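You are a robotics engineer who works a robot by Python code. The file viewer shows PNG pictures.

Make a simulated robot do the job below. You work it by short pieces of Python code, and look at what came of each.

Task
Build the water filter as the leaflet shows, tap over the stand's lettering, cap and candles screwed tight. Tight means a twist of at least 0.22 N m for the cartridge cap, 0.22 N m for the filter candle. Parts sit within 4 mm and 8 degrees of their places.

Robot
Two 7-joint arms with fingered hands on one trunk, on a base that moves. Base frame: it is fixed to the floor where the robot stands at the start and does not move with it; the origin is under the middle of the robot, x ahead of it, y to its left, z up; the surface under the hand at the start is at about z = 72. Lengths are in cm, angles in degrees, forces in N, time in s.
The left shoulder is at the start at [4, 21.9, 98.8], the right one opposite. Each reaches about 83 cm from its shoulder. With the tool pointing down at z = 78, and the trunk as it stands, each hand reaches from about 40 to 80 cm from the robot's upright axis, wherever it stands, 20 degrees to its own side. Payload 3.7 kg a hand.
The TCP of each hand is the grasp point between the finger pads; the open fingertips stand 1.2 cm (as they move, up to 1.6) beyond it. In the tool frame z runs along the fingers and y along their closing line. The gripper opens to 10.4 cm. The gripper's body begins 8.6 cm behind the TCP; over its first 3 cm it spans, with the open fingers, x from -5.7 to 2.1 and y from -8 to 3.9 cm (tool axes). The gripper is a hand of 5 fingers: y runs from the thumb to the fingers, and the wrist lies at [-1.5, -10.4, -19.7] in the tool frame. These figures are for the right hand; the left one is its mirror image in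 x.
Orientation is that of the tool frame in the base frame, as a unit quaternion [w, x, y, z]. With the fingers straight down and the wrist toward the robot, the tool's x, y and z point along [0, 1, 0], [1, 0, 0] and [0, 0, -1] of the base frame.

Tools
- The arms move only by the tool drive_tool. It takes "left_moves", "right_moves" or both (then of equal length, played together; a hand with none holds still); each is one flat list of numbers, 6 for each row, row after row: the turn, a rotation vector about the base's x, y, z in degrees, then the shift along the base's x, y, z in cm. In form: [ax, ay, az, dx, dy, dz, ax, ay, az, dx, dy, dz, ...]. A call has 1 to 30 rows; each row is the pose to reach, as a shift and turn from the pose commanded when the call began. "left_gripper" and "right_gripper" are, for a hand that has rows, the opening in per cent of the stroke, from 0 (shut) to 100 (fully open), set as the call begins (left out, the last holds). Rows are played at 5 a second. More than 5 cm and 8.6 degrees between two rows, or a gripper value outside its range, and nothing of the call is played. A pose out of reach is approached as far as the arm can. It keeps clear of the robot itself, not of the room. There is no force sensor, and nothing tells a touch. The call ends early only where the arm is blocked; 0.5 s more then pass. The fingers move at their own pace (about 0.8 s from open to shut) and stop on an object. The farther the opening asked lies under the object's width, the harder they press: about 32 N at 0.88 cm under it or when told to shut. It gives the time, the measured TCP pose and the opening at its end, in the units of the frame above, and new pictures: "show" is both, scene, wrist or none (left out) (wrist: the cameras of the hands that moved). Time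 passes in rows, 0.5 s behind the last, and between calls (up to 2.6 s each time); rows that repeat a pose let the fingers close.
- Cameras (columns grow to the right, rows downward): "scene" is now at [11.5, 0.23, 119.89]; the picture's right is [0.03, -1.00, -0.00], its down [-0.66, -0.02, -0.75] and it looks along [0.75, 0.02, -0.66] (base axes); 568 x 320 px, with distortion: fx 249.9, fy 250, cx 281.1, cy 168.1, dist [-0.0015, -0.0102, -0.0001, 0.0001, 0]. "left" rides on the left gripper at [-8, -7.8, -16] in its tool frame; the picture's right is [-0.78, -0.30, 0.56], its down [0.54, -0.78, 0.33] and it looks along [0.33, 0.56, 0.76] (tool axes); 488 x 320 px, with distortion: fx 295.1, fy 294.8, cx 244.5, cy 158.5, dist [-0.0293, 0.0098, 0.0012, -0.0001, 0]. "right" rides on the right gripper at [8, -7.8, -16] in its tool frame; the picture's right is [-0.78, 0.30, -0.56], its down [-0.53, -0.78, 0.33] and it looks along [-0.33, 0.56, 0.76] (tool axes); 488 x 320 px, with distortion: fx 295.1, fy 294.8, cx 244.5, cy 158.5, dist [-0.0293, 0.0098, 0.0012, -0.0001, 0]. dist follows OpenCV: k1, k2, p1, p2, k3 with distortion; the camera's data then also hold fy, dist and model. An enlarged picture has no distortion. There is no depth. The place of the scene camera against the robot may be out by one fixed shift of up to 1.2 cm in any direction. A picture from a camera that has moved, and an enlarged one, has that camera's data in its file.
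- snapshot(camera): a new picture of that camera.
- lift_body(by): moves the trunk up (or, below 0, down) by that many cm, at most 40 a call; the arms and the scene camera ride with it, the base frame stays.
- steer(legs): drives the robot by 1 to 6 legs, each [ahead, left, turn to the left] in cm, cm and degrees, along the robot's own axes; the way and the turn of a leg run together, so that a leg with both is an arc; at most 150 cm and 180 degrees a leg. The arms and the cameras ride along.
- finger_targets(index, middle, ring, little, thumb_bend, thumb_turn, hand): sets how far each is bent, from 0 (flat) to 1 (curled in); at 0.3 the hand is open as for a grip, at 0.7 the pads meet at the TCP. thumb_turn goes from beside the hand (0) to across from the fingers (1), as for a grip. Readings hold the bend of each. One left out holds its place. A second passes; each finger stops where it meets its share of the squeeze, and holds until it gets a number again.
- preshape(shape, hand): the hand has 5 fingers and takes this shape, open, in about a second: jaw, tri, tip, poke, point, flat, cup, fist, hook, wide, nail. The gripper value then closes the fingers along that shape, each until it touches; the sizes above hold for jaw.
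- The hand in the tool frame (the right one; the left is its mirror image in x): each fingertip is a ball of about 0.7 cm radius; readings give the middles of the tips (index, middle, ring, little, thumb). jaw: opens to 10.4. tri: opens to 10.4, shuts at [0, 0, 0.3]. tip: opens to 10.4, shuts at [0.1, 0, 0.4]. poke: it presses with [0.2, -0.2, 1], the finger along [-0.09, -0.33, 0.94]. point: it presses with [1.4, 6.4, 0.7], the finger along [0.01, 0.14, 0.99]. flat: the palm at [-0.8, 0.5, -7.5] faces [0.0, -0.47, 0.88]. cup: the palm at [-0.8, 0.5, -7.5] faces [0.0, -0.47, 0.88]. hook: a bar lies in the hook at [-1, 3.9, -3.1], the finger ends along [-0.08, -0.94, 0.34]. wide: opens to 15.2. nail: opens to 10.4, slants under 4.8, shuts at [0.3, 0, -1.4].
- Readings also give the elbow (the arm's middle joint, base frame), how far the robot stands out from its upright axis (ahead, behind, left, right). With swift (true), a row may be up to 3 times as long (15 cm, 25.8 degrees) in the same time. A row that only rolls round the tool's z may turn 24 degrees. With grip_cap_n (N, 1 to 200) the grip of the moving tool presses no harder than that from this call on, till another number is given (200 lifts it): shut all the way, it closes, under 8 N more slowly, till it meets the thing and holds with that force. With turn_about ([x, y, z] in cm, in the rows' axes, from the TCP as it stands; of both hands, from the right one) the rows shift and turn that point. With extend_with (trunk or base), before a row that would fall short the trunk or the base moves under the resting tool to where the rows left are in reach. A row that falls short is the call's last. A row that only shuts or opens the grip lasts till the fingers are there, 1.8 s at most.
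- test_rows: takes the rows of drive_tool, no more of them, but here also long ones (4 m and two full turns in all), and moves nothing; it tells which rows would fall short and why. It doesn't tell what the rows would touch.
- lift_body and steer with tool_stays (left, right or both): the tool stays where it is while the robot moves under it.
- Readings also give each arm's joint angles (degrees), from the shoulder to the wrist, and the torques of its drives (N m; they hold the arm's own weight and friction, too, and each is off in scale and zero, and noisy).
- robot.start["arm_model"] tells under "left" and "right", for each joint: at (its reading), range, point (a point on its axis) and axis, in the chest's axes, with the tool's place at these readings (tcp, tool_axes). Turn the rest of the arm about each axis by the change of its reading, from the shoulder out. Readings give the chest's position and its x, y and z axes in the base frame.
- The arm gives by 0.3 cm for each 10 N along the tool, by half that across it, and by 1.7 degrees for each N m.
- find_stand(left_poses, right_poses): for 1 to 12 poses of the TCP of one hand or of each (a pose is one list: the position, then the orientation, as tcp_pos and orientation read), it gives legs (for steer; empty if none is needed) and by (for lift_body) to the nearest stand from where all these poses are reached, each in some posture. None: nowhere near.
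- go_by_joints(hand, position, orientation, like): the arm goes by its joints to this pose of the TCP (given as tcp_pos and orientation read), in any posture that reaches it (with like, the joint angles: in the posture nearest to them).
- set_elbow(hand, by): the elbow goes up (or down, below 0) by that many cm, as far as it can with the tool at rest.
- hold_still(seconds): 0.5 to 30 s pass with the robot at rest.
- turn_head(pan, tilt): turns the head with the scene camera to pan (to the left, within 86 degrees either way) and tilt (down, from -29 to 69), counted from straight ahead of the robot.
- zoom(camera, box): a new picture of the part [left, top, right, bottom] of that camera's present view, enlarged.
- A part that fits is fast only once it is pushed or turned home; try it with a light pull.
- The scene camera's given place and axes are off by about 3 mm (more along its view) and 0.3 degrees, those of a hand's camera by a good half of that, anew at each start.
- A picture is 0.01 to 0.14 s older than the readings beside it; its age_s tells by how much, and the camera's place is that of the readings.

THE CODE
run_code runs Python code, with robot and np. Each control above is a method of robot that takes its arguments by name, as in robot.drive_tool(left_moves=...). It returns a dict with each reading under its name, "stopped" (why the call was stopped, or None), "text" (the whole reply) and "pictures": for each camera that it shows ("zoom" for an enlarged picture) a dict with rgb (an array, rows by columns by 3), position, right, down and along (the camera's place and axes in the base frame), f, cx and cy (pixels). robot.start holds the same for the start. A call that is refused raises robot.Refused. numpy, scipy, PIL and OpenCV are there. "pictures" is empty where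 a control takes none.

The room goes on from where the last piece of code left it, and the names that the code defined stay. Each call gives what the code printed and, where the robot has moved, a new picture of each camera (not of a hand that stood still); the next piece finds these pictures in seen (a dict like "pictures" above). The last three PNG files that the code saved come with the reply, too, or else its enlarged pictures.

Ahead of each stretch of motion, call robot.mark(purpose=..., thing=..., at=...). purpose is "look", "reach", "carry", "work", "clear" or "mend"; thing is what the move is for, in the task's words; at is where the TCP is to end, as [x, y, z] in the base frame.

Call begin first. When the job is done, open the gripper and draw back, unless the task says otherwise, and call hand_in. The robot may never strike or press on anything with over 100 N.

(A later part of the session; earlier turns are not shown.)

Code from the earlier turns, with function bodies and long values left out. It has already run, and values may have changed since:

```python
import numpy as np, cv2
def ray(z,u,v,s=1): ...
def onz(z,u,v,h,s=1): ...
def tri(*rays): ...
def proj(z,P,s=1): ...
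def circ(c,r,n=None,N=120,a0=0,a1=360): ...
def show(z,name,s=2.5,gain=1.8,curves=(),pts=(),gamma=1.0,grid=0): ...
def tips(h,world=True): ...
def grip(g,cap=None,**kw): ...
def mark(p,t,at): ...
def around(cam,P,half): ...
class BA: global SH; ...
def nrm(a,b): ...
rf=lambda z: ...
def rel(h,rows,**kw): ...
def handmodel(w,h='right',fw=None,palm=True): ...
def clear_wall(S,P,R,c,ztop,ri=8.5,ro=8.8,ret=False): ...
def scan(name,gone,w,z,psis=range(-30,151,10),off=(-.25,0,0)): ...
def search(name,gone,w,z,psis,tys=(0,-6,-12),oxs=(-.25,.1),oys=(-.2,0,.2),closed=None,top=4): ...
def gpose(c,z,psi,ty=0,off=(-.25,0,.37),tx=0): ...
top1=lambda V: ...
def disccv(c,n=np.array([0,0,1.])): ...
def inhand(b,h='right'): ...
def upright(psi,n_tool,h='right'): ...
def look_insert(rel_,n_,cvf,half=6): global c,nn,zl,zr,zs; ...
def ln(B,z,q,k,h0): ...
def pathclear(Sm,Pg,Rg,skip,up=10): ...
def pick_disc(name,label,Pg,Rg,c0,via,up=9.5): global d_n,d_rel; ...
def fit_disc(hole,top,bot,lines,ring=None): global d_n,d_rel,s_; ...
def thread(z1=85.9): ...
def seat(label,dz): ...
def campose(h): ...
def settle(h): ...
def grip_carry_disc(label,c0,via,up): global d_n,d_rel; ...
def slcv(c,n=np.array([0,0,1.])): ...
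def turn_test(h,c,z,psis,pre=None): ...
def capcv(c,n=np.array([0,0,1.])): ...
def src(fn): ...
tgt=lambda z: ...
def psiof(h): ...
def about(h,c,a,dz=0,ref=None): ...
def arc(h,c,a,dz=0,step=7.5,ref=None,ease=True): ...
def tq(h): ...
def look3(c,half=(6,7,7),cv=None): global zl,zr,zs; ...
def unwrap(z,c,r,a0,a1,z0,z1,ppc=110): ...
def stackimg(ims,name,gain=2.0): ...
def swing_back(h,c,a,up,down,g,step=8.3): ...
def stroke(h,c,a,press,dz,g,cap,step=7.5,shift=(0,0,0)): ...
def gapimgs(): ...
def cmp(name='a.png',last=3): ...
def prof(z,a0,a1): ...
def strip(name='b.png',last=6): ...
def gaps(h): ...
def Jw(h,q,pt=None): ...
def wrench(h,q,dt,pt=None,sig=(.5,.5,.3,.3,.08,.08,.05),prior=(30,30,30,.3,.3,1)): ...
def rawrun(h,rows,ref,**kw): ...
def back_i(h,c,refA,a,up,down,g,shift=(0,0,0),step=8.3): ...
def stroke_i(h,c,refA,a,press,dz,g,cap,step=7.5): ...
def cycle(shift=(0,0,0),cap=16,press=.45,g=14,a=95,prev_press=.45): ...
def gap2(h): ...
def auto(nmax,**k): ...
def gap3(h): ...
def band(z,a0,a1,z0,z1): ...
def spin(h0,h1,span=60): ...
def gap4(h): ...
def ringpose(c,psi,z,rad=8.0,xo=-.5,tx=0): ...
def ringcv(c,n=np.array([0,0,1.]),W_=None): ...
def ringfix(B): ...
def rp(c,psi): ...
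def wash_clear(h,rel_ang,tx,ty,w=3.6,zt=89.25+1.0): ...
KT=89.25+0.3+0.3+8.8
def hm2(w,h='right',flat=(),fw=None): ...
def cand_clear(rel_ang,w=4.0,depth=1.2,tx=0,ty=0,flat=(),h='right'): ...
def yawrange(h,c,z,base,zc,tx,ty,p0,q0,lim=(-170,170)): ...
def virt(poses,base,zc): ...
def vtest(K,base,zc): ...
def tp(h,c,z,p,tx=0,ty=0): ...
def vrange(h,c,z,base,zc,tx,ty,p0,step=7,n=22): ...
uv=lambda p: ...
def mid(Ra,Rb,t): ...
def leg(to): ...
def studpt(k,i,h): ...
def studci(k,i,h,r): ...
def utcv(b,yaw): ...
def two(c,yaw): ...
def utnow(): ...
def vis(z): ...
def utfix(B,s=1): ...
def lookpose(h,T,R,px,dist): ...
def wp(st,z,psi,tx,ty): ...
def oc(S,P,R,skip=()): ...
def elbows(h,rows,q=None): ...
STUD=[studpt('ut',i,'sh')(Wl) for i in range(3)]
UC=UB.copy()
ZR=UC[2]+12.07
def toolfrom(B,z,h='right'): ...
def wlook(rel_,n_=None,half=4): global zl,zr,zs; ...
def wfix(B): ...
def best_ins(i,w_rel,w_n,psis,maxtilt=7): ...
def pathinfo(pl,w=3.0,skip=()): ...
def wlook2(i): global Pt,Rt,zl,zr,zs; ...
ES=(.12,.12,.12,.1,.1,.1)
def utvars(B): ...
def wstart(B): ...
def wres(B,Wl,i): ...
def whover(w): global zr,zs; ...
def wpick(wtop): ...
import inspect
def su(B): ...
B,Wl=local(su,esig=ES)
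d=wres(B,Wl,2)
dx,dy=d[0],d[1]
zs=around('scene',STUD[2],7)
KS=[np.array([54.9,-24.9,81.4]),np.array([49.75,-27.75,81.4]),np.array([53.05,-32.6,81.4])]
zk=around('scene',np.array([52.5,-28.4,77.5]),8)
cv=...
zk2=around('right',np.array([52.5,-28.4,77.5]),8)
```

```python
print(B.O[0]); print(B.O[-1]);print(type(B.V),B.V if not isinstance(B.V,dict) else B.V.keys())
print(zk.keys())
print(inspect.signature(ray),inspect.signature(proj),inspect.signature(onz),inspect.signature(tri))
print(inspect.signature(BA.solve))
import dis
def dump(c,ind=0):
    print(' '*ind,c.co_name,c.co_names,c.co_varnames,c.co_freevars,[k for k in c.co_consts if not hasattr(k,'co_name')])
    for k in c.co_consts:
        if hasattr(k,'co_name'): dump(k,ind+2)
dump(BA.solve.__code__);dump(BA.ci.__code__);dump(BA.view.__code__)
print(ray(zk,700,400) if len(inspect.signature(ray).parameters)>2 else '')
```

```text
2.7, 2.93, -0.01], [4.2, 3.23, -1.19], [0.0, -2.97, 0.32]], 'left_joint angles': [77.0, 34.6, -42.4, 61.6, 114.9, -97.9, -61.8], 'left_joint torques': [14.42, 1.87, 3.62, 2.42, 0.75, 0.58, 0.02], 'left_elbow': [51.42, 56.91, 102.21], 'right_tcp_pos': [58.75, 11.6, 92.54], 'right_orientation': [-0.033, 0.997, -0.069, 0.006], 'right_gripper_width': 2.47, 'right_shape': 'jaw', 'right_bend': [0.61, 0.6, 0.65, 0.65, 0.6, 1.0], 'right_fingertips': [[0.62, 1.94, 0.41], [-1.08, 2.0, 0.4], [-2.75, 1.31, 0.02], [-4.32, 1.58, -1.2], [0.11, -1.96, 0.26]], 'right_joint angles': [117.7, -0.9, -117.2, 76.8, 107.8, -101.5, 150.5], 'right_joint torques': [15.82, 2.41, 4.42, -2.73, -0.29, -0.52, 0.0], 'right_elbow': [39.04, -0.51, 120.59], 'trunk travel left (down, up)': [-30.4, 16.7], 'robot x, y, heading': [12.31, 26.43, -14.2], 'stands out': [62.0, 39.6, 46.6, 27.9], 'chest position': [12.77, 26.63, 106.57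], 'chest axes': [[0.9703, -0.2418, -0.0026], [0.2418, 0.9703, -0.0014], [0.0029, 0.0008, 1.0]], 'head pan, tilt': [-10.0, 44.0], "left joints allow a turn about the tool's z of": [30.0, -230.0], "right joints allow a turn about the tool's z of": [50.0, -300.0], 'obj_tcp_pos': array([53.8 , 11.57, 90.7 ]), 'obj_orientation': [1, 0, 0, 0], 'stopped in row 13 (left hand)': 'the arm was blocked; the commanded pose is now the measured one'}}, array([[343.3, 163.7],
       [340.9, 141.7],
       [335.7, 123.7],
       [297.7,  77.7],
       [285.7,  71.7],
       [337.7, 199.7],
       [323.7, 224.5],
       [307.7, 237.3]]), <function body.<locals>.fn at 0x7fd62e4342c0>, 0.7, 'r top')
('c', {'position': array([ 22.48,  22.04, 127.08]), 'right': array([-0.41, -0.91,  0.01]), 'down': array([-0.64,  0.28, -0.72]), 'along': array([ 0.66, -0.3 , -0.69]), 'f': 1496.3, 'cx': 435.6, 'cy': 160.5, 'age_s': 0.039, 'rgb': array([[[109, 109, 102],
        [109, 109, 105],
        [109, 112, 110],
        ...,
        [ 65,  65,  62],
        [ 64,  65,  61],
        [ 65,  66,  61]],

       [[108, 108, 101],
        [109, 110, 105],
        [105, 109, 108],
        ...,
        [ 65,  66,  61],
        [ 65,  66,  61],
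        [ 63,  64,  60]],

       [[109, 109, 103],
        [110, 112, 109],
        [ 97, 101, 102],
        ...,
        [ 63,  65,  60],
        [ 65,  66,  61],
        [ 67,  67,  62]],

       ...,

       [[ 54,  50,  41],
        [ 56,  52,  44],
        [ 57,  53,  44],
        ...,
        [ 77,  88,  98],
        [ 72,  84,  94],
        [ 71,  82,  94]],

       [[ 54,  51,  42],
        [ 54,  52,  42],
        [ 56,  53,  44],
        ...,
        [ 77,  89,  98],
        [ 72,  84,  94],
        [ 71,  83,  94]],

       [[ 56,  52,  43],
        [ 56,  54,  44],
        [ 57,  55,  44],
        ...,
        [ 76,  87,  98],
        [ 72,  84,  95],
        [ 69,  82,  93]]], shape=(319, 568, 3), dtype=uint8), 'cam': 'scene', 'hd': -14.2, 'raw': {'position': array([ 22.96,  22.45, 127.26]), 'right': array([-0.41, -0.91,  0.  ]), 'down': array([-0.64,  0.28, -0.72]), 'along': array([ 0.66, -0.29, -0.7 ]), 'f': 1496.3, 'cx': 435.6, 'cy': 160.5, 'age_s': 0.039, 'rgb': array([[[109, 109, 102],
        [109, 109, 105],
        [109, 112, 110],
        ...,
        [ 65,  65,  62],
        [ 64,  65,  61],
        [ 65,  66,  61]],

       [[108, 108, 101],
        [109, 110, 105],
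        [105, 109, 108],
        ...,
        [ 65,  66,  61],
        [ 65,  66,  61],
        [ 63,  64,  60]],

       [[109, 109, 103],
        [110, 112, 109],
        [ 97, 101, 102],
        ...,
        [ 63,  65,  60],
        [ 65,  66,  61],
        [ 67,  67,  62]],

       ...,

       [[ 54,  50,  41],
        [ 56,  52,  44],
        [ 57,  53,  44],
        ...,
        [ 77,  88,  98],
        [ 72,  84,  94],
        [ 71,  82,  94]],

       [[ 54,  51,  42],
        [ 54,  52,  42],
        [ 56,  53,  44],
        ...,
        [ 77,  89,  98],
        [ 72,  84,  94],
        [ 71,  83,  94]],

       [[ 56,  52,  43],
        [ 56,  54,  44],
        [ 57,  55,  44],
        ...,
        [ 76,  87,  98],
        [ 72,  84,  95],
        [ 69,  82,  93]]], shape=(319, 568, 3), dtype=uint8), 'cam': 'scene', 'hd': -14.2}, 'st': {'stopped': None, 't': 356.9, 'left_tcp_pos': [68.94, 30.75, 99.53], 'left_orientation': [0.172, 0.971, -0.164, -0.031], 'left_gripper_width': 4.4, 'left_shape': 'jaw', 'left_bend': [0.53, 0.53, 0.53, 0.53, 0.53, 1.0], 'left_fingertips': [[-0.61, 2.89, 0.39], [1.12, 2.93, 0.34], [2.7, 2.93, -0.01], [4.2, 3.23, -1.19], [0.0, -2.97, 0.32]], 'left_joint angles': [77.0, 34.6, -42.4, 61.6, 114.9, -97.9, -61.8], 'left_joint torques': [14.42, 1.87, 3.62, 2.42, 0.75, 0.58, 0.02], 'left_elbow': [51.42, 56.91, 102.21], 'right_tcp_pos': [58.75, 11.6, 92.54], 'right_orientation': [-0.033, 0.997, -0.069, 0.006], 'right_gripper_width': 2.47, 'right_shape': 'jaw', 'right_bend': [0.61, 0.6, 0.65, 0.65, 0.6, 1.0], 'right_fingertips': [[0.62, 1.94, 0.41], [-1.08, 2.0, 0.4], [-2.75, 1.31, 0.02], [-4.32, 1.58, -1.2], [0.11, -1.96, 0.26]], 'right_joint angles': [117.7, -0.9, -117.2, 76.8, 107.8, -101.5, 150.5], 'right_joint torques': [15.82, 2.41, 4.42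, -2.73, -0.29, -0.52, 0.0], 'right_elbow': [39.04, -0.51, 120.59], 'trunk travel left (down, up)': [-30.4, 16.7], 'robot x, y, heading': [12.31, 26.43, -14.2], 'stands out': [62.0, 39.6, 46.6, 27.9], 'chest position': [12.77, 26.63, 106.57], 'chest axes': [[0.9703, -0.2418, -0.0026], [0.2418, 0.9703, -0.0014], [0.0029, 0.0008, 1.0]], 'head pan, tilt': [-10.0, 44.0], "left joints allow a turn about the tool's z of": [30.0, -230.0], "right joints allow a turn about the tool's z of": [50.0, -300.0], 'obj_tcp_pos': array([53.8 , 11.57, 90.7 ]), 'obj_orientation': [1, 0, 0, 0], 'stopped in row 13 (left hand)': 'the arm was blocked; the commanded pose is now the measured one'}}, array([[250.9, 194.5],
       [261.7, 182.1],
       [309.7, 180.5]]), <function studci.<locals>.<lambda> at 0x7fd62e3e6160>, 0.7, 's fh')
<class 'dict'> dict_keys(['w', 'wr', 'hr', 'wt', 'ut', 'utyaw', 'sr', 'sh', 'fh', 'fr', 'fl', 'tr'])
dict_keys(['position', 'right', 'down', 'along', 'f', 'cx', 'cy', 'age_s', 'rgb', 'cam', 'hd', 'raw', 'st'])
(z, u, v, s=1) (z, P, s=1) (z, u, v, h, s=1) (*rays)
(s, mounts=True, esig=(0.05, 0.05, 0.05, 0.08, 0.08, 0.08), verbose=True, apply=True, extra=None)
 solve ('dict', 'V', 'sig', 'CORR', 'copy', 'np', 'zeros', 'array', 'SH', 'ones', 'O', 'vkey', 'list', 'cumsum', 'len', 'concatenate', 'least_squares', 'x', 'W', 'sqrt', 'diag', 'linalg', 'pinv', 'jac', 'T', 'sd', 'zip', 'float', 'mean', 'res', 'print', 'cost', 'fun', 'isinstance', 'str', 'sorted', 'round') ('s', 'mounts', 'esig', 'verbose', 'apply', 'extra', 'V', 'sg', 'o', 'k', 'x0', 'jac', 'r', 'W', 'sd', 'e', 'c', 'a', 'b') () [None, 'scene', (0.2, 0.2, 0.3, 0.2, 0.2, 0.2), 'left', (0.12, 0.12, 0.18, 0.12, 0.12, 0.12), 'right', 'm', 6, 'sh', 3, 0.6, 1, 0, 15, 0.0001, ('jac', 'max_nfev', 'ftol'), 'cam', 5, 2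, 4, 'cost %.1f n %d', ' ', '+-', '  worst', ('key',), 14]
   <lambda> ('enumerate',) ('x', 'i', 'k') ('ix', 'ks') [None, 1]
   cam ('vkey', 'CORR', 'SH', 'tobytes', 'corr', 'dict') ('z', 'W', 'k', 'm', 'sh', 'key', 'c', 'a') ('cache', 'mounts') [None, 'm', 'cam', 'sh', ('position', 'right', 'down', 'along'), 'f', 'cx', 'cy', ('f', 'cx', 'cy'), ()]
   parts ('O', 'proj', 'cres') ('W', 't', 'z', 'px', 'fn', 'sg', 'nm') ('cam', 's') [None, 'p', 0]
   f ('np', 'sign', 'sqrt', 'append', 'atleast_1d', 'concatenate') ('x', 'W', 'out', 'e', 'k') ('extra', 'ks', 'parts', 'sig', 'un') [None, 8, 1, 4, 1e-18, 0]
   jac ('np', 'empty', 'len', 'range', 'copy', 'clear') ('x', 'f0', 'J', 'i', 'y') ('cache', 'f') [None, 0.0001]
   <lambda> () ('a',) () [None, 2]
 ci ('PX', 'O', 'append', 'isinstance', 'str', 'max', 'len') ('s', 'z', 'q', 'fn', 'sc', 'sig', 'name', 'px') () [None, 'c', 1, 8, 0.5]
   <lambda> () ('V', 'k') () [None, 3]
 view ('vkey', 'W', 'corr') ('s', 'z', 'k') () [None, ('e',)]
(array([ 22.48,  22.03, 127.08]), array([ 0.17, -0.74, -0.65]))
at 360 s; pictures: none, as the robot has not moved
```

```python
from scipy.optimize import least_squares
from scipy.spatial.transform import Rotation as Rot
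def _sd_circle(o,d,c,n,r):
    # signed distance of a ray from a circle (outside +)
    t=((c-o)@n)/(d@n);p=o+t*d-c;e=p/np.linalg.norm(p)
    for _ in range(6):
        q=c+r*e;tg=np.cross(n,e);w=o+((q-o)@d)*d-q
        s=(w@tg)/max(1-(tg@d)**2,.15);e=e+np.clip(s/r,-.4,.4)*tg;e/=np.linalg.norm(e)
    q=c+r*e;tg=np.cross(n,e);m=np.cross(d,tg);m/=np.linalg.norm(m)
    if m@e<0:m=-m
    return (o-q)@m
class SF:
    """silhouette fitter: obs kinds ci (circle), to (torus), si (cylinder side), pt"""
    def __init__(s): s.V={};s.S={};s.O=[];s.Z=[]
    def var(s,k,v,sig): s.V[k]=np.atleast_1d(np.array(v,float));s.S[k]=np.ones(len(s.V[k]))*sig
    def add(s,z,kind,q,fn,sig=.6,name='',sc=2.5):
        key=(z['cam'],tuple(np.round(z['position'],3)))
        if key not in s.Z: s.Z.append(key);s.var('e%d'%(len(s.Z)-1),np.zeros(6),np.array(ES))
        s.O.append((s.Z.index(key),kind,[ray(z,a,b,sc) for a,b in q],fn,sig,z['f'],name or kind))
    def parts(s,W):
        out=[]
        for iz,kind,rays,fn,sig,f,nm in s.O:
            e=W['e%d'%iz];Q=Rot.from_rotvec(np.radians(e[3:])).as_matrix();g=fn(W);rr=[]
            for o,d in rays:
                o=o+e[:3];d=Q@(d/np.linalg.norm(d));c=g[0];k=f/np.linalg.norm(c-o)/sig
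                if kind=='ci': rr.append(k*_sd_circle(o,d,c,g[2],g[1]))
                elif kind=='to': rr.append(k*(_sd_circle(o,d,c,g[2],g[1])-g[3]))
                elif kind=='si': m=np.cross(d,g[2]);rr.append(k*(abs((o-c)@m)/np.linalg.norm(m)-g[1]))
                else:
                    w=(c-o)-((c-o)@d)*d;a=np.cross(d,[0,0,1.]);a/=np.linalg.norm(a);rr+=[k*w@a,k*w@np.cross(d,a)]
            out.append(np.array(rr))
        return out
    def solve(s,quiet=()):
        ks=list(s.V);ix=np.r_[0,np.cumsum([len(s.V[k]) for k in ks])];x0=np.concatenate([s.V[k] for k in ks]);sg=np.concatenate([s.S[k] for k in ks])
        un=lambda x:{k:x[ix[i]:ix[i+1]] for i,k in enumerate(ks)}
        def f(x):
            r=np.concatenate(s.parts(un(x)));r=np.sign(r)*np.sqrt(8*(np.sqrt(1+r*r/4)-1)+1e-18);return np.r_[r,(x-x0)/sg]
        r=least_squares(f,x0,x_scale=sg,diff_step=None,max_nfev=25,ftol=1e-5);W=un(r.x);s.C=np.linalg.pinv(r.jac.T@r.jac);sd=un(np.sqrt(np.diag(s.C)));s.un=un;s.x=r.x
        print('cost %.1f n %d'%(r.cost,len(r.fun)-len(x0)))
        for k in ks:
            if k not in quiet and not(k[0]=='e' and k[1:].isdigit()): print(' ',k,np.round(W[k],2),'+-',np.round(sd[k],2))
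        print('  worst',sorted([(round(float(np.sqrt(np.mean(p**2))),1),s.Z[o[0]][0],o[6]) for p,o in zip(s.parts(W),s.O)],reverse=True)[:5])
        s.W=W;return W
    def sdof(s,fn):
        y=fn(s.W);J=np.array([(fn(s.un(s.x+1e-4*np.eye(len(s.x))[i]))-y)/1e-4 for i in range(len(s.x))]).T;return np.sqrt(np.diag(J@s.C@J.T))
def _ax(W,k): b=W[k];return b[:3],(nrm(*b[3:5]) if len(b)>=5 else np.array([0,0,1.]))
def k_bot(k): return lambda W:(_ax(W,k)[0],W['rb'][0],_ax(W,k)[1])
def k_col(k,r='rb'): return lambda W:(_ax(W,k)[0]+_ax(W,k)[1]*W['hb'][0],W[r][0],_ax(W,k)[1])
def k_side(k,r='rw'): return lambda W:(_ax(W,k)[0]+4*_ax(W,k)[1],W[r][0],_ax(W,k)[1])
def k_top(k): return lambda W:(_ax(W,k)[0]+_ax(W,k)[1]*(W['H'][0]-W['ro'][0]),W['rw'][0]-W['ro'][0],_ax(W,k)[1],W['ro'][0])
F=SF()
for j,k in enumerate(KS): F.var('k%d'%j,[k[0],k[1],72.6],np.array([.5,.5,.08]))
F.var('rb',1.97,.2);F.var('rw',1.88,.2);F.var('hb',1.6,.4);F.var('H',8.6,.6);F.var('ro',.75,.3)
F.add(zk,'ci',[(298,548),(330,588),(380,613),(430,619),(475,606)],k_bot('k0'))
F.add(zk,'ci',[(326,480),(350,517),(400,547),(455,556),(500,546)],k_col('k0','rw'))
F.add(zk,'si',[(420,220),(385,305),(345,400),(620,323),(580,405),(540,490)],k_side('k0'))
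F.add(zk,'to',[(440,196),(470,180),(510,174),(560,185),(605,217),(630,258),(633,285)],k_top('k0'))
F.add(zk,'ci',[(595,685),(630,730),(680,758),(740,766),(785,753)],k_bot('k1'))
F.add(zk,'ci',[(629,610),(655,655),(710,690),(770,702),(815,692)],k_col('k1','rw'))
F.add(zk,'si',[(700,440),(660,520),(950,478),(905,557),(860,637)],k_side('k1'))
F.add(zk,'to',[(770,330),(800,316),(840,312),(895,325),(945,362),(972,410)],k_top('k1'))
F.add(zk,'si',[(815,180),(780,252),(750,310),(1020,274),(985,335)],k_side('k2'))
F.add(zk,'to',[(842,145),(875,129),(915,125),(965,137),(1015,175),(1038,220)],k_top('k2'))
F.add(zk,'ci',[(664,478),(672,492)],k_bot('k2'),sig=1.5)
F.add(zk2,'ci',[(88,470),(110,535),(160,598),(220,635),(270,641)],k_bot('k0'),sig=1.2)
F.add(zk2,'ci',[(157,385),(175,445),(220,508),(280,551),(330,560)],k_col('k0','rw'))
F.add(zk2,'si',[(420,24),(330,133),(220,266),(640,272),(540,370),(420,494)],k_side('k0'))
F.add(zk2,'to',[(600,15),(650,65),(680,135),(680,195)],k_top('k0'))
F.add(zk2,'ci',[(430,545),(450,605),(495,662),(550,698),(590,705)],k_bot('k1'),sig=1.2)
F.add(zk2,'ci',[(501,460),(518,520),(560,580),(610,620),(655,629)],k_col('k1','rw'))
F.add(zk2,'si',[(790,122),(710,205),(600,320),(950,382),(850,472),(740,571)],k_side('k1'))
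F.add(zk2,'to',[(830,96),(865,90),(915,108),(975,162),(1010,225),(1015,285)],k_top('k1'))
W=F.solve()
```

```text
cost 54.0 n 99
  k0 [ 54.85 -24.98  72.59] +- [0.11 0.14 0.05]
  k1 [ 49.71 -27.83  72.6 ] +- [0.11 0.14 0.05]
  k2 [ 52.94 -32.8   72.59] +- [0.13 0.18 0.08]
  rb [1.96] +- [0.04]
  rw [1.9] +- [0.01]
  hb [1.76] +- [0.04]
  H [8.32] +- [0.05]
  ro [0.52] +- [0.06]
  worst [(1.9, 'right', 'si'), (1.5, 'scene', 'ci'), (1.5, 'scene', 'ci'), (1.4, 'scene', 'to'), (1.4, 'right', 'to')]
at 360 s; pictures: none, as the robot has not moved
```

```python
KP={k:float(W[k][0]) for k in('rb','rw','hb','H','ro')}
def ksil(z,b,n=None,P=None):
    """outline pieces of a candle (base centre b) as seen from z: dict of 3d point lists"""
    P=P or KP;n=np.array([0,0,1.]) if n is None else n;o=z['position'];w=o-b;w=w-(w@n)*n;D=np.linalg.norm(w);e1=w/D;e2=np.cross(n,e1);out={}
    a=np.arccos(P['rw']/D);E=lambda t:np.cos(t)*e1+np.sin(t)*e2
    out['side']=np.array([b+h*n+P['rw']*E(s*a) for s in(1,-1) for h in np.linspace(P['hb']+.3,P['H']-P['ro']-.1,14)])
    out['bside']=np.array([b+h*n+P['rb']*E(s*a) for s in(1,-1) for h in np.linspace(.2,P['hb']-.1,5)])
    out['bot']=np.array([b+P['rb']*E(t) for t in np.linspace(-a,a,30)])
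    out['col']=np.array([b+P['hb']*n+P['rw']*E(t) for t in np.linspace(-a,a,30)])
    T=[]
    for t in np.linspace(a,2*np.pi-a,30):
        c=b+(P['H']-P['ro'])*n+(P['rw']-P['ro'])*E(t);d=c-o;m=np.cross(d,np.cross(n,E(t)));m/=np.linalg.norm(m);m*=np.sign(m@n+1e-9) if abs(m@n)>1e-3 else np.sign(m@E(t));T.append(c+P['ro']*m)
    out['top']=np.array(T);return out
def kcv(z,b,n=None): return [np.vstack(list(ksil(z,b,n).values()))]
KB=[W['k%d'%j].copy() for j in range(3)]
show(zk,'a.png',curves=sum([kcv(zk,b) for b in KB],[]),gain=1.6);show(zk2,'b.png',curves=sum([kcv(zk2,b) for b in KB],[]),gain=1.6)
print(KT)
S=handmodel(4.1);print(np.round(S[:48],2))
```

```text
98.64999999999999
[[ 1.    2.2  -7.7   1.  ]
 [ 0.94  2.79 -6.37  0.97]
 [ 0.87  3.37 -5.03  0.93]
 [ 0.81  3.96 -3.7   0.9 ]
 [ 0.81  3.96 -3.7   0.9 ]
 [ 0.72  3.88 -2.3   0.88]
 [ 0.62  3.8  -0.9   0.85]
 [ 0.62  3.8  -0.9   0.85]
 [ 0.62  2.8   0.4   0.78]
 [-1.2   2.2  -7.7   1.  ]
 [-1.18  3.14 -6.47  0.97]
 [-1.17  4.07 -5.23  0.93]
 [-1.15  5.01 -4.    0.9 ]
 [-1.15  5.01 -4.    0.9 ]
 [-1.12  4.4  -2.45  0.88]
 [-1.1   3.8  -0.9   0.85]
 [-1.1   3.8  -0.9   0.85]
 [-1.1   2.8   0.4   0.78]
 [-3.    1.7  -8.    1.  ]
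 [-2.95  2.62 -6.73  0.97]
 [-2.9   3.54 -5.47  0.93]
 [-2.85  4.46 -4.2   0.9 ]
 [-2.85  4.46 -4.2   0.9 ]
 [-2.78  4.13 -2.75  0.88]
 [-2.7   3.8  -1.3   0.85]
 [-2.7   3.8  -1.3   0.85]
 [-2.7   2.8   0.    0.78]
 [-4.7   0.9  -8.8   1.  ]
 [-4.62  1.89 -7.53  0.97]
 [-4.55  2.87 -6.27  0.93]
 [-4.47  3.86 -5.    0.9 ]
 [-4.47  3.86 -5.    0.9 ]
 [-4.36  3.83 -3.78  0.88]
 [-4.25  3.8  -2.55  0.85]
 [-4.25  3.8  -2.55  0.85]
 [-4.25  2.8  -1.25  0.78]
 [ 0.   -2.9  -9.    1.6 ]
 [ 0.   -2.77 -8.    1.65]
 [ 0.   -2.64 -7.    1.7 ]
 [ 0.   -2.64 -7.    1.7 ]
 [ 0.   -3.19 -5.9   1.48]
 [ 0.   -3.74 -4.8   1.25]
 [ 0.   -3.74 -4.8   1.15]
 [ 0.   -3.56 -3.35  1.1 ]
 [ 0.   -3.39 -1.9   1.05]
 [ 0.   -3.39 -1.9   1.  ]
 [ 0.   -3.1  -0.8   0.94]
 [ 0.   -2.8   0.3   0.88]]
at 360 s; pictures: a.png, b.png
```

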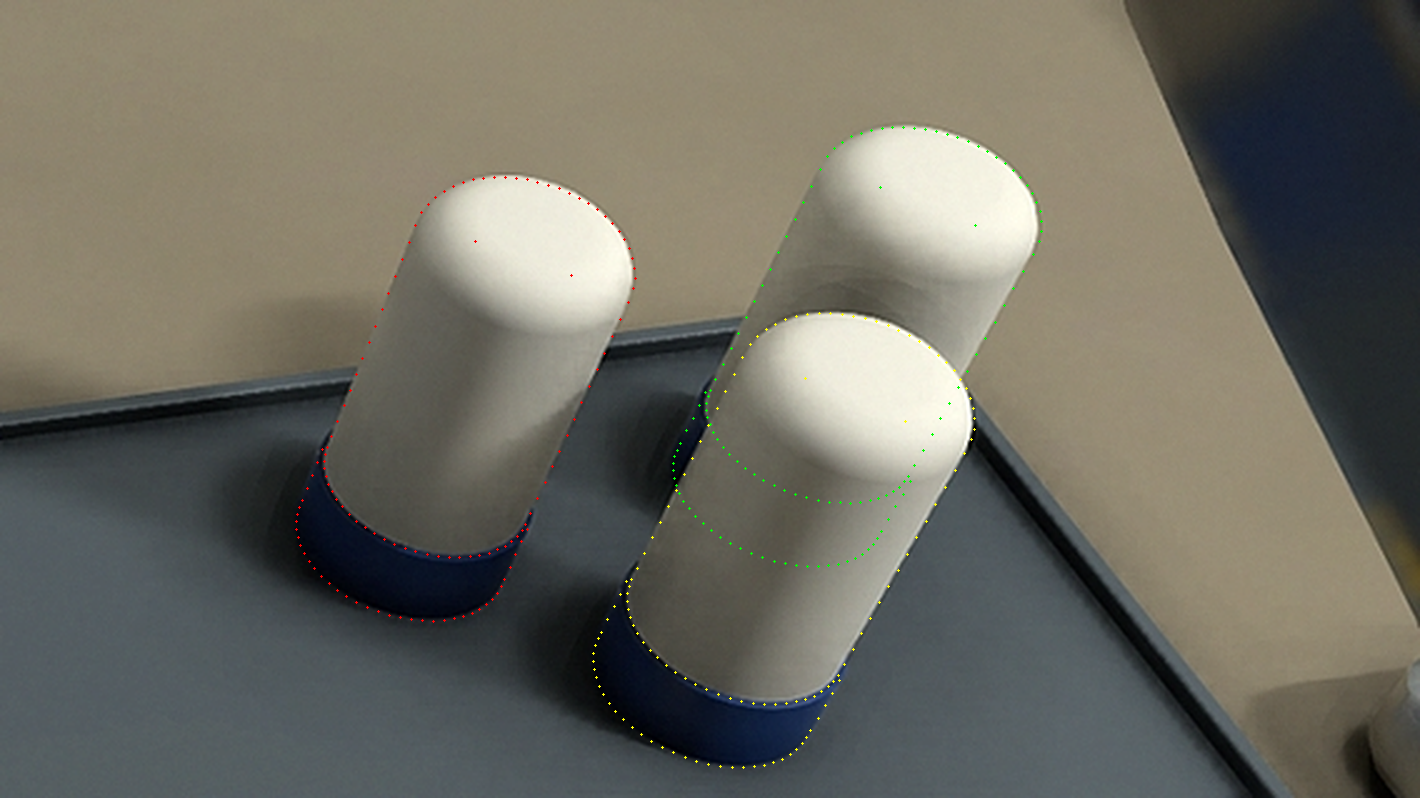

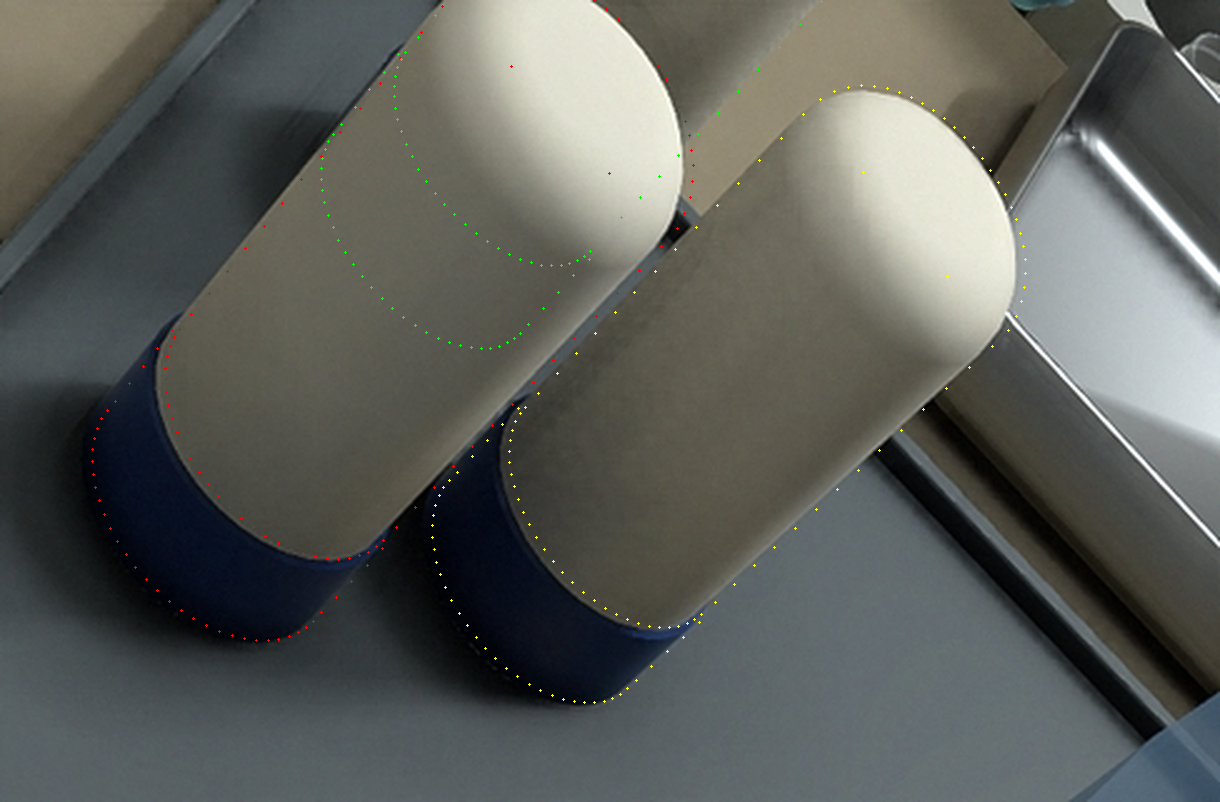

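```python
KT=98.1
def cyl_round(X,c,r,zt,ro=.55):
    d=np.linalg.norm(X[:,:2]-c[:2],axis=1)-(r-ro);h=X[:,2]-(zt-ro)
    return np.hypot(np.maximum(d,0),np.maximum(h,0))+np.minimum(np.maximum(d,h),0)-ro
def kclear(i,psi,tx,ty,depth=1.3,w=4.1,nb=(),kt=None,S=None):
    kt=KT if kt is None else kt
    P,R=tp('right',STUD[i],kt-depth,psi,tx,ty);S=handmodel(w) if S is None else S
    X=P+S[:,:3]@R.T
    return clear_wall(S,P,R,UC,ZR),min([9]+[(cyl_round(X,STUD[j],1.9,KT)-S[:,3]).min() for j in nb])
def spans(i,tx,ty,depth,nb,lo=-128,hi=160,cw=.5,cn=.3,w=4.1):
    S=handmodel(w);ps=np.arange(lo,hi+1,4);ok=[(lambda c:c[0]>=cw and c[1]>=cn)(kclear(i,p,tx,ty,depth,w,nb,S=S)) for p in ps]
    best=(0,0,0);s=None
    for p,o in zip(list(ps)+[999],ok+[False]):
        if o and s is None:s=p
        if o:e=p
        if not o and s is not None: best=max(best,(int(e-s),int(s),int(e)));s=None
    return best
for i,nb in((2,()),(0,()),(0,(2,)),(1,(2,)),(1,(0,2)),(0,(1,2)),(2,(0,1))):
    res=[]
    for tx in(-12,-8,-4,0,4,8,12):
        for ty in(-8,0,6,12,18):
            res.append((*spans(i,tx,ty,1.3,nb),tx,ty))
    print(i,nb,sorted(res,reverse=True)[:7])
```

```text
2 () [(60, -124, -64, -4, 18), (60, -128, -68, 0, 18), (60, -128, -68, 0, 12), (56, -116, -60, -8, 18), (56, -128, -72, 4, 18), (56, -128, -72, 4, 12), (52, -108, -56, -12, 18)]
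0 () [(80, -36, 44, 12, 18), (76, -36, 40, 12, 12), (72, -28, 44, 8, 18), (68, -20, 48, 4, 18), (68, -24, 44, 8, 12), (64, -12, 52, 0, 18), (64, -16, 48, 4, 12)]
0 (2,) [(28, 24, 52, -8, 0), (28, 16, 44, -4, 0), (24, 32, 56, -12, 6), (24, 28, 52, -12, 0), (24, -108, -84, 12, -8), (20, -112, -92, 8, -8), (16, 48, 64, -12, 18)]
1 (2,) [(56, 104, 160, 12, 18), (56, 104, 160, 12, 12), (56, 104, 160, 8, 18), (56, 104, 160, 8, 12), (56, 104, 160, 4, 18), (56, 104, 160, 4, 12), (52, 108, 160, 4, 6)]
1 (0, 2) [(24, 136, 160, -4, 0), (20, 8, 28, 8, -8), (16, 144, 160, -8, 0), (16, 128, 144, 4, -8), (16, 12, 28, 12, -8), (12, 148, 160, -12, 0), (12, 136, 148, 0, -8)]
0 (1, 2) [(28, 24, 52, -8, 0), (28, 16, 44, -4, 0), (24, 32, 56, -12, 6), (24, 28, 52, -12, 0), (20, -112, -92, 8, -8), (16, 48, 64, -12, 18), (16, 44, 60, -8, 18)]
2 (0, 1) [(28, -96, -68, -8, 0), (28, -104, -76, -4, 0), (24, -88, -64, -12, 6), (24, -92, -68, -12, 0), (20, 128, 148, 8, -8), (16, 132, 148, 12, -8), (16, -72, -56, -12, 18)]
at 360 s; pictures: none, as the robot has not moved
```

```python
def sphcv(z,X,r):
    out=[]
    for x,rr in zip(X,r):
        d=x-z['position'];d/=np.linalg.norm(d);out.append(circ(x,rr,d,N=24))
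    return [np.vstack(out)]
Pt,Rt=campose('right');S=handmodel(3.53)
tp_=tips('right',False);print(tp_)
zs=around('scene',Pt+[0,0,2],8);zl=around('left',Pt+[0,0,2],9)
off=np.array([.12,-.14,-.2])
X=Pt+off+S[:48,:3]@Rt.T
ii=[0,3,6,8,9,12,15,17];it=[36,39,42,45,47];il=[18,21,24,26,27,30,33,35]
for z,nm in((zs,'a'),(zl,'b')): show(z,nm+'.png',curves=sphcv(z,X[ii],S[ii,3])+sphcv(z,X[it],S[it,3])+sphcv(z,X[il],S[il,3]),gain=2.2)
```

```text
[[ 0.64  2.47  0.41]
 [-1.12  2.49  0.37]
 [-2.79  2.58  0.06]
 [-4.3   2.87 -1.16]
 [-0.03 -2.62  0.37]]
at 360 s; pictures: a.png, b.png
```

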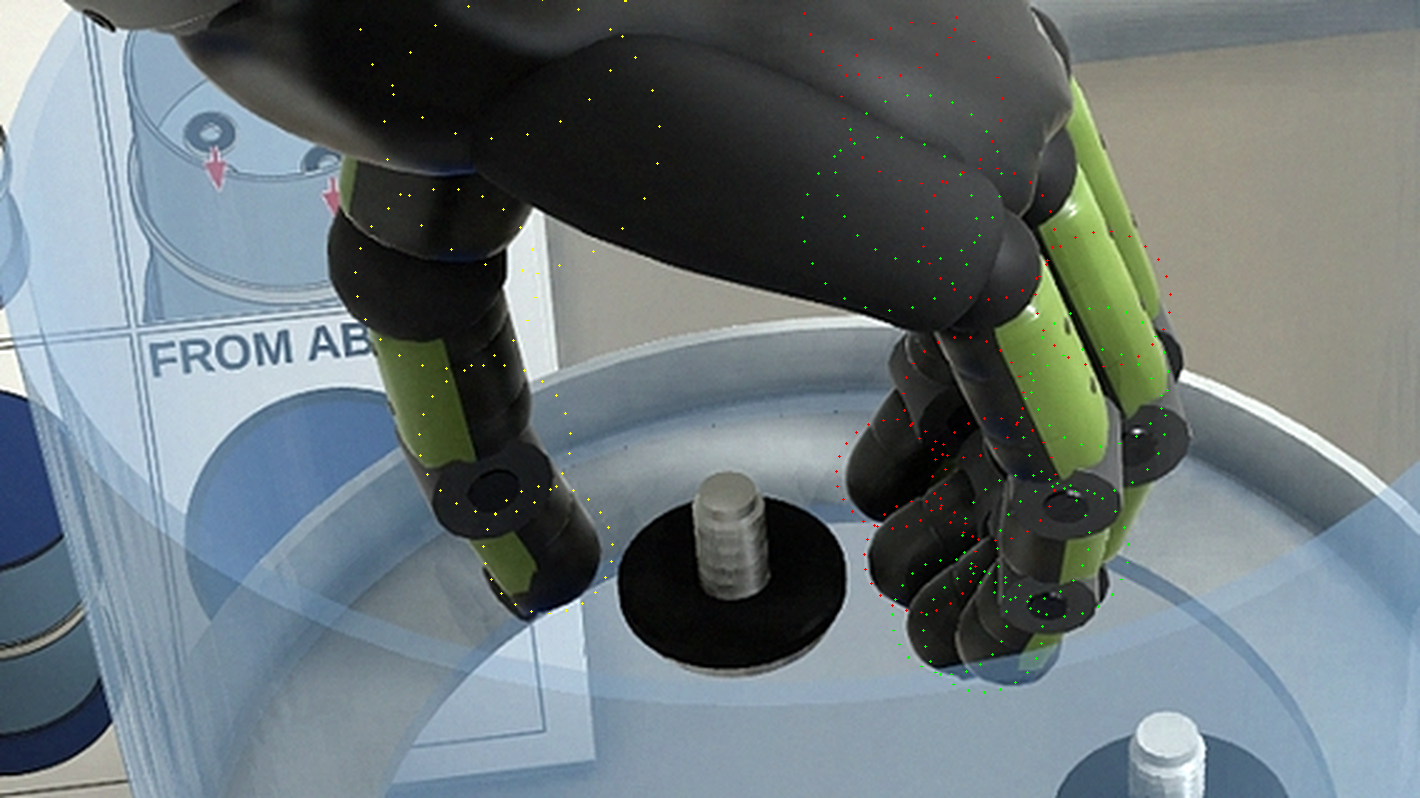

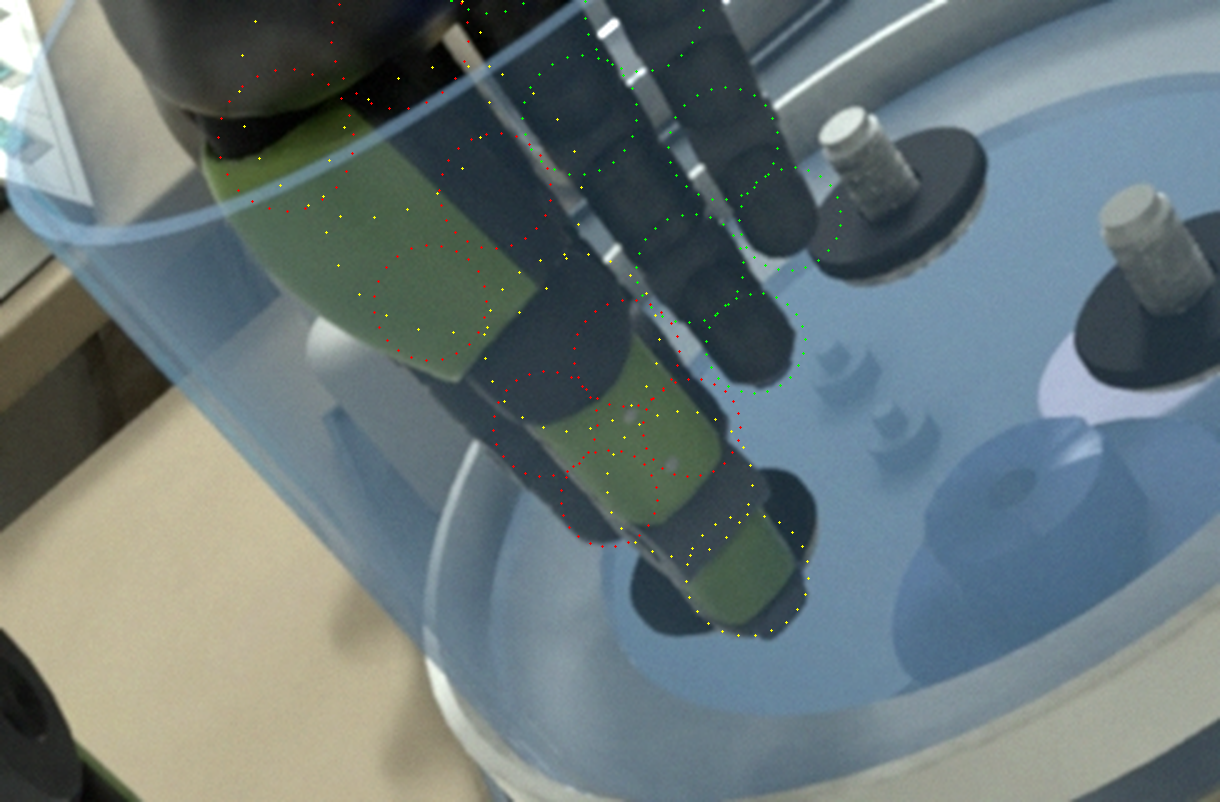

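```python
def ontoolx(z,a,b,x):
    o,d=ray(z,a,b,2.5);o_=Rt.T@(o-(Pt+off));d_=Rt.T@d;t=(x-o_[0])/d_[0];return np.round(o_+t*d_,2),round(2.5*z['f']/t,1)
for nm,a,b,x in (('th IP',493,490,-.85),('th MCP',418,265,0),('th tip',548,558,0),('th meta outer',343,175,0),('lit PIP',1062,505,-5.05),('lit DIP',1047,603,-4.95),('lit tip',1005,640,-4.3),('ring PIP',1140,441,-3.55),('mid PIP',1128,360,-1.15),('lit MCP',985,268,-4.7),('ring MCP',1020,168,-3),('idx tip',897,470,.62),('idx DIP',935,365,.62),('mid tip',918,560,-1.12)):
    print(nm,*ontoolx(zs,a,b,x))
```

```text
th IP [-0.85 -3.33 -1.79] 74.6
th MCP [ 0.   -4.01 -5.09] 77.1
th tip [ 0.   -2.52  0.46] 71.4
th meta outer [ 0.   -4.85 -6.68] 78.8
lit PIP [-5.05  3.17 -4.19] 80.3
lit DIP [-4.95  3.12 -2.37] 78.1
lit tip [-4.3   2.81 -1.1 ] 76.0
ring PIP [-3.55  4.68 -3.64] 77.3
mid PIP [-1.15  5.28 -2.84] 73.7
lit MCP [-4.7   2.08 -7.94] 84.9
ring MCP [-3.    2.97 -7.97] 82.2
idx tip [0.62 2.6  0.34] 69.9
idx DIP [ 0.62  3.08 -1.59] 71.5
mid tip [-1.12  2.48  0.43] 71.4
at 360 s; pictures: none, as the robot has not moved
```

```python
def seg(a,b,n=4): return [np.array(a)+(np.array(b)-np.array(a))*t for t in np.linspace(0,1,n)]
CURL=[[(-3,2.9,-8,.95),(-2.8,1.5,-3.4,.85),(-2.7,-1.,-3.8,.8)],[(-4.7,2.1,-8,.9),(-4.4,1.0,-4.2,.8),(-4.2,-.8,-4.6,.75)]]
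def hm3(w,tri=True):
    e=(w-3.53)/2;S=[]
    ch=[[(1.,2.7,-7.8,.95),(.8,4.2+.45*e,-3.5,.85),(.7,3.35+.85*e,-1.0,.8),(.62,2.5+e,.4,.75)],
        [(-1.2,3.,-7.7,.95),(-1.15,5.2+.45*e,-3.1,.85),(-1.12,3.75+.85*e,-.7,.8),(-1.12,2.5+e,.4,.75)],
        [(0,-3.2,-9,1.6),(0,-3.5-.2*e,-6.9,1.5),(0,-4.-.45*e,-5.1,1.2),(0,-3.35-.8*e,-1.8,.95),(0,-2.6-e,.35,.85)]]
    ch+=CURL if tri else [[(-3,2.9,-8,.95),(-2.8,4.7+.45*e,-3.6,.85),(-2.8,3.6+.85*e,-1.2,.8),(-2.8,2.58+e,.05,.75)],[(-4.7,2.1,-8,.9),(-4.4,3.2+.45*e,-4.2,.8),(-4.3,3.15+.8*e,-2.35,.75),(-4.3,2.85+e,-1.15,.72)]]
    for c in ch:
        for a,b in zip(c[:-1],c[1:]): S+=seg(a,b)
    return np.vstack([np.array(S),handmodel(4.)[48:]])
def spans(i,tx,ty,depth,nb,lo=-140,hi=160,cw=.4,cn=.3,w=4.1):
    S=hm3(w);ps=np.arange(lo,hi+1,3);ok=[(lambda c:c[0]>=cw and c[1]>=cn)(kclear(i,p,tx,ty,depth,w,nb,S=S)) for p in ps]
    best=(0,0,0);s=None
    for p,o in zip(list(ps)+[999],ok+[False]):
        if o and s is None:s=p
        if o:e=p
        if not o and s is not None: best=max(best,(int(e-s),int(s),int(e)));s=None
    return best
for dep in(1.0,1.3):
  print('depth',dep)
  for ty in(0,6,12,18,24):
    print(ty,[(tx,spans(0,tx,ty,dep,(1,2))) for tx in(-8,-4,0,4,8,12,16,20)])
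```

```text
depth 1.0
0 [(-8, (33, 19, 52)), (-4, (30, 13, 43)), (0, (30, 7, 37)), (4, (36, -5, 31)), (8, (39, -11, 28)), (12, (30, -5, 25)), (16, (24, -2, 22)), (20, (18, 1, 19))]
6 [(-8, (42, 13, 55)), (-4, (42, 7, 49)), (0, (42, 1, 43)), (4, (45, -8, 37)), (8, (42, -8, 34)), (12, (33, -2, 31)), (16, (27, 1, 28)), (20, (21, 4, 25))]
12 [(-8, (51, 7, 58)), (-4, (48, 4, 52)), (0, (54, -5, 49)), (4, (54, -11, 43)), (8, (42, -2, 40)), (12, (33, 4, 37)), (16, (27, 7, 34)), (20, (24, 7, 31))]
18 [(-8, (54, 4, 58)), (-4, (57, -2, 55)), (0, (57, -8, 49)), (4, (51, -5, 46)), (8, (39, 4, 43)), (12, (33, 7, 40)), (16, (27, 10, 37)), (20, (24, 10, 34))]
24 [(-8, (54, 4, 58)), (-4, (60, -5, 55)), (0, (60, -8, 52)), (4, (45, 4, 49)), (8, (39, 7, 46)), (12, (33, 10, 43)), (16, (30, 13, 43)), (20, (15, 16, 31))]
depth 1.3
0 [(-8, (24, 22, 46)), (-4, (24, 16, 40)), (0, (27, 10, 37)), (4, (30, 1, 31)), (8, (36, -8, 28)), (12, (27, -2, 25)), (16, (21, 1, 22)), (20, (18, 1, 19))]
6 [(-8, (39, 16, 55)), (-4, (42, 7, 49)), (0, (42, 1, 43)), (4, (45, -8, 37)), (8, (36, -2, 34)), (12, (30, 1, 31)), (16, (24, 4, 28)), (20, (21, 4, 25))]
12 [(-8, (48, 10, 58)), (-4, (48, 4, 52)), (0, (51, -2, 49)), (4, (48, -5, 43)), (8, (39, 1, 40)), (12, (33, 4, 37)), (16, (27, 7, 34)), (20, (21, 10, 31))]
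18 [(-8, (51, 7, 58)), (-4, (57, -2, 55)), (0, (57, -8, 49)), (4, (45, 1, 46)), (8, (36, 7, 43)), (12, (30, 10, 40)), (16, (27, 10, 37)), (20, (21, 13, 34))]
24 [(-8, (54, 4, 58)), (-4, (57, -2, 55)), (0, (51, 1, 52)), (4, (42, 7, 49)), (8, (27, 10, 37)), (12, (18, 13, 31)), (16, (12, 16, 28)), (20, (9, 16, 25))]
at 360 s; pictures: none, as the robot has not moved
```

```python
import linecache
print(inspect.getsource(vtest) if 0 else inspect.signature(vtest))
src=[k for k in linecache.cache if k.startswith('code') and 'def TR(' in ''.join(linecache.cache[k][2])];print(src)
for nm in('TR','plan','run','test','torows','go','grip','upright','campose','ik','carry2'):
    for k in list(linecache.cache):
        if not k.startswith('code'): continue
        L=linecache.cache[k][2]
        for j,l in enumerate(L):
            if l.startswith('def '+nm+'('):
                e=j+1
                while e<len(L) and L[e].startswith(' '): e+=1
                last=''.join(L[j:e])
    print(last)
```

```text
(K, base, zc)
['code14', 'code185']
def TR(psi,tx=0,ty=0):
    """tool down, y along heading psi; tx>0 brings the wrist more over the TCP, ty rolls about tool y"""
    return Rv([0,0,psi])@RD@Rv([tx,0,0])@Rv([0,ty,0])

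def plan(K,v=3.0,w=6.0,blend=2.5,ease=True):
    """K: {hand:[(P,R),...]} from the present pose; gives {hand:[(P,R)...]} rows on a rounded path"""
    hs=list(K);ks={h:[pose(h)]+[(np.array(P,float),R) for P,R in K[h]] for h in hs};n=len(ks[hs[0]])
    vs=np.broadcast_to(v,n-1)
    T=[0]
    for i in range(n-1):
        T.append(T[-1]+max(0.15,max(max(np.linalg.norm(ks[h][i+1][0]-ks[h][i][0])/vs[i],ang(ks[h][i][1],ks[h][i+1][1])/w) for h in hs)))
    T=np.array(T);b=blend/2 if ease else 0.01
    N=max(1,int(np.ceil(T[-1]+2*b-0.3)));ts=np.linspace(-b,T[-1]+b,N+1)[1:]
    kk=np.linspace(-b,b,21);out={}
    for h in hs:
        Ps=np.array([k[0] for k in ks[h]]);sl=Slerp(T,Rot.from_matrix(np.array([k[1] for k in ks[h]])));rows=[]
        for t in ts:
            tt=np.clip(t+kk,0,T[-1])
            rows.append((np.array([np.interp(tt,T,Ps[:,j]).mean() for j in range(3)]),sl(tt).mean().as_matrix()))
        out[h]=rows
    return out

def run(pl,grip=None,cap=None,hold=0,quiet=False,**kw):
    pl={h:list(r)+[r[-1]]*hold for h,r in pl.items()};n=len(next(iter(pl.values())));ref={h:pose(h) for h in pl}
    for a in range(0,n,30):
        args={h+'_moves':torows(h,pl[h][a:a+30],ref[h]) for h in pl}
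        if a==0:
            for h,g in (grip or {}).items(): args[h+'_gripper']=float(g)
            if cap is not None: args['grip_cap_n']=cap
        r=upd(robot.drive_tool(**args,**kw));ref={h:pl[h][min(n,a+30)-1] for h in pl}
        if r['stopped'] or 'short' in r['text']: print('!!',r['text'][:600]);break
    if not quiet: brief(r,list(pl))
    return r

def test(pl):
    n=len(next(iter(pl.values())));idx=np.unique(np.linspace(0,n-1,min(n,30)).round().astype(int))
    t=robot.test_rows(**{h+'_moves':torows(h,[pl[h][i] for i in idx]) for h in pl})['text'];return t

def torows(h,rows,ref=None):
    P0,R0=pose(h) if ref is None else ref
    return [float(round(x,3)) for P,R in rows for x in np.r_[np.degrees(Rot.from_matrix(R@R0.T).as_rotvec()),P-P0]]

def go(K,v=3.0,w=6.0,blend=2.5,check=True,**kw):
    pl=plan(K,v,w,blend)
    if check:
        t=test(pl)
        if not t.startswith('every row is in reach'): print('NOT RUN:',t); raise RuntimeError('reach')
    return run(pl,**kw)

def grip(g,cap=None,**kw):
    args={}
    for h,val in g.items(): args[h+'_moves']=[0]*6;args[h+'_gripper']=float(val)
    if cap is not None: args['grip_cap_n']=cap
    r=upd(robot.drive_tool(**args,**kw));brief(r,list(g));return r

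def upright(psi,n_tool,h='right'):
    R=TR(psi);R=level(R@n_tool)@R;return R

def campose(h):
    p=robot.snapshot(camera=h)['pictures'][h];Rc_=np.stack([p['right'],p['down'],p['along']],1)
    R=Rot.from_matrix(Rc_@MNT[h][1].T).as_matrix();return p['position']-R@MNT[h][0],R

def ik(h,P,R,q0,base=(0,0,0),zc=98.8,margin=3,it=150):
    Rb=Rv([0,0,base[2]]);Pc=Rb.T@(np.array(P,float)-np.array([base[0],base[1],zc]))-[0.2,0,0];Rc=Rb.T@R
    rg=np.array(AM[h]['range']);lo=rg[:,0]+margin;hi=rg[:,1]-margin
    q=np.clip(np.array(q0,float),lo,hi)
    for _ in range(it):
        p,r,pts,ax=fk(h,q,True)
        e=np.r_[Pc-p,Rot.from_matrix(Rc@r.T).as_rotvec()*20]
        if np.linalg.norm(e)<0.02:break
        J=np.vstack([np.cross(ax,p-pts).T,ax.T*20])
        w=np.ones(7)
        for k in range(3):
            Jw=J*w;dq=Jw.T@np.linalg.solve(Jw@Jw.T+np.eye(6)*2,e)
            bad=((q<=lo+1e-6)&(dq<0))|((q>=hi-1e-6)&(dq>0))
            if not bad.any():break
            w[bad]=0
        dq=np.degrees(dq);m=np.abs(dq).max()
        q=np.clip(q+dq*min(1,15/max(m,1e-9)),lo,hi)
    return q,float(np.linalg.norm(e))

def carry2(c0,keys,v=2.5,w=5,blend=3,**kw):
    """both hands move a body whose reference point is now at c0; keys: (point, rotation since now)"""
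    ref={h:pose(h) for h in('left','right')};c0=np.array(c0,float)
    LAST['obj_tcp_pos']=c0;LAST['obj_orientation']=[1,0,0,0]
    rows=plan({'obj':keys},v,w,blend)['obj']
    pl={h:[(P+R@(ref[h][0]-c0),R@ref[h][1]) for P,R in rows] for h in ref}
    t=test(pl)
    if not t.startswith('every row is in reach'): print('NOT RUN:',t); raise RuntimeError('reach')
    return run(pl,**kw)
at 360 s; pictures: none, as the robot has not moved
```

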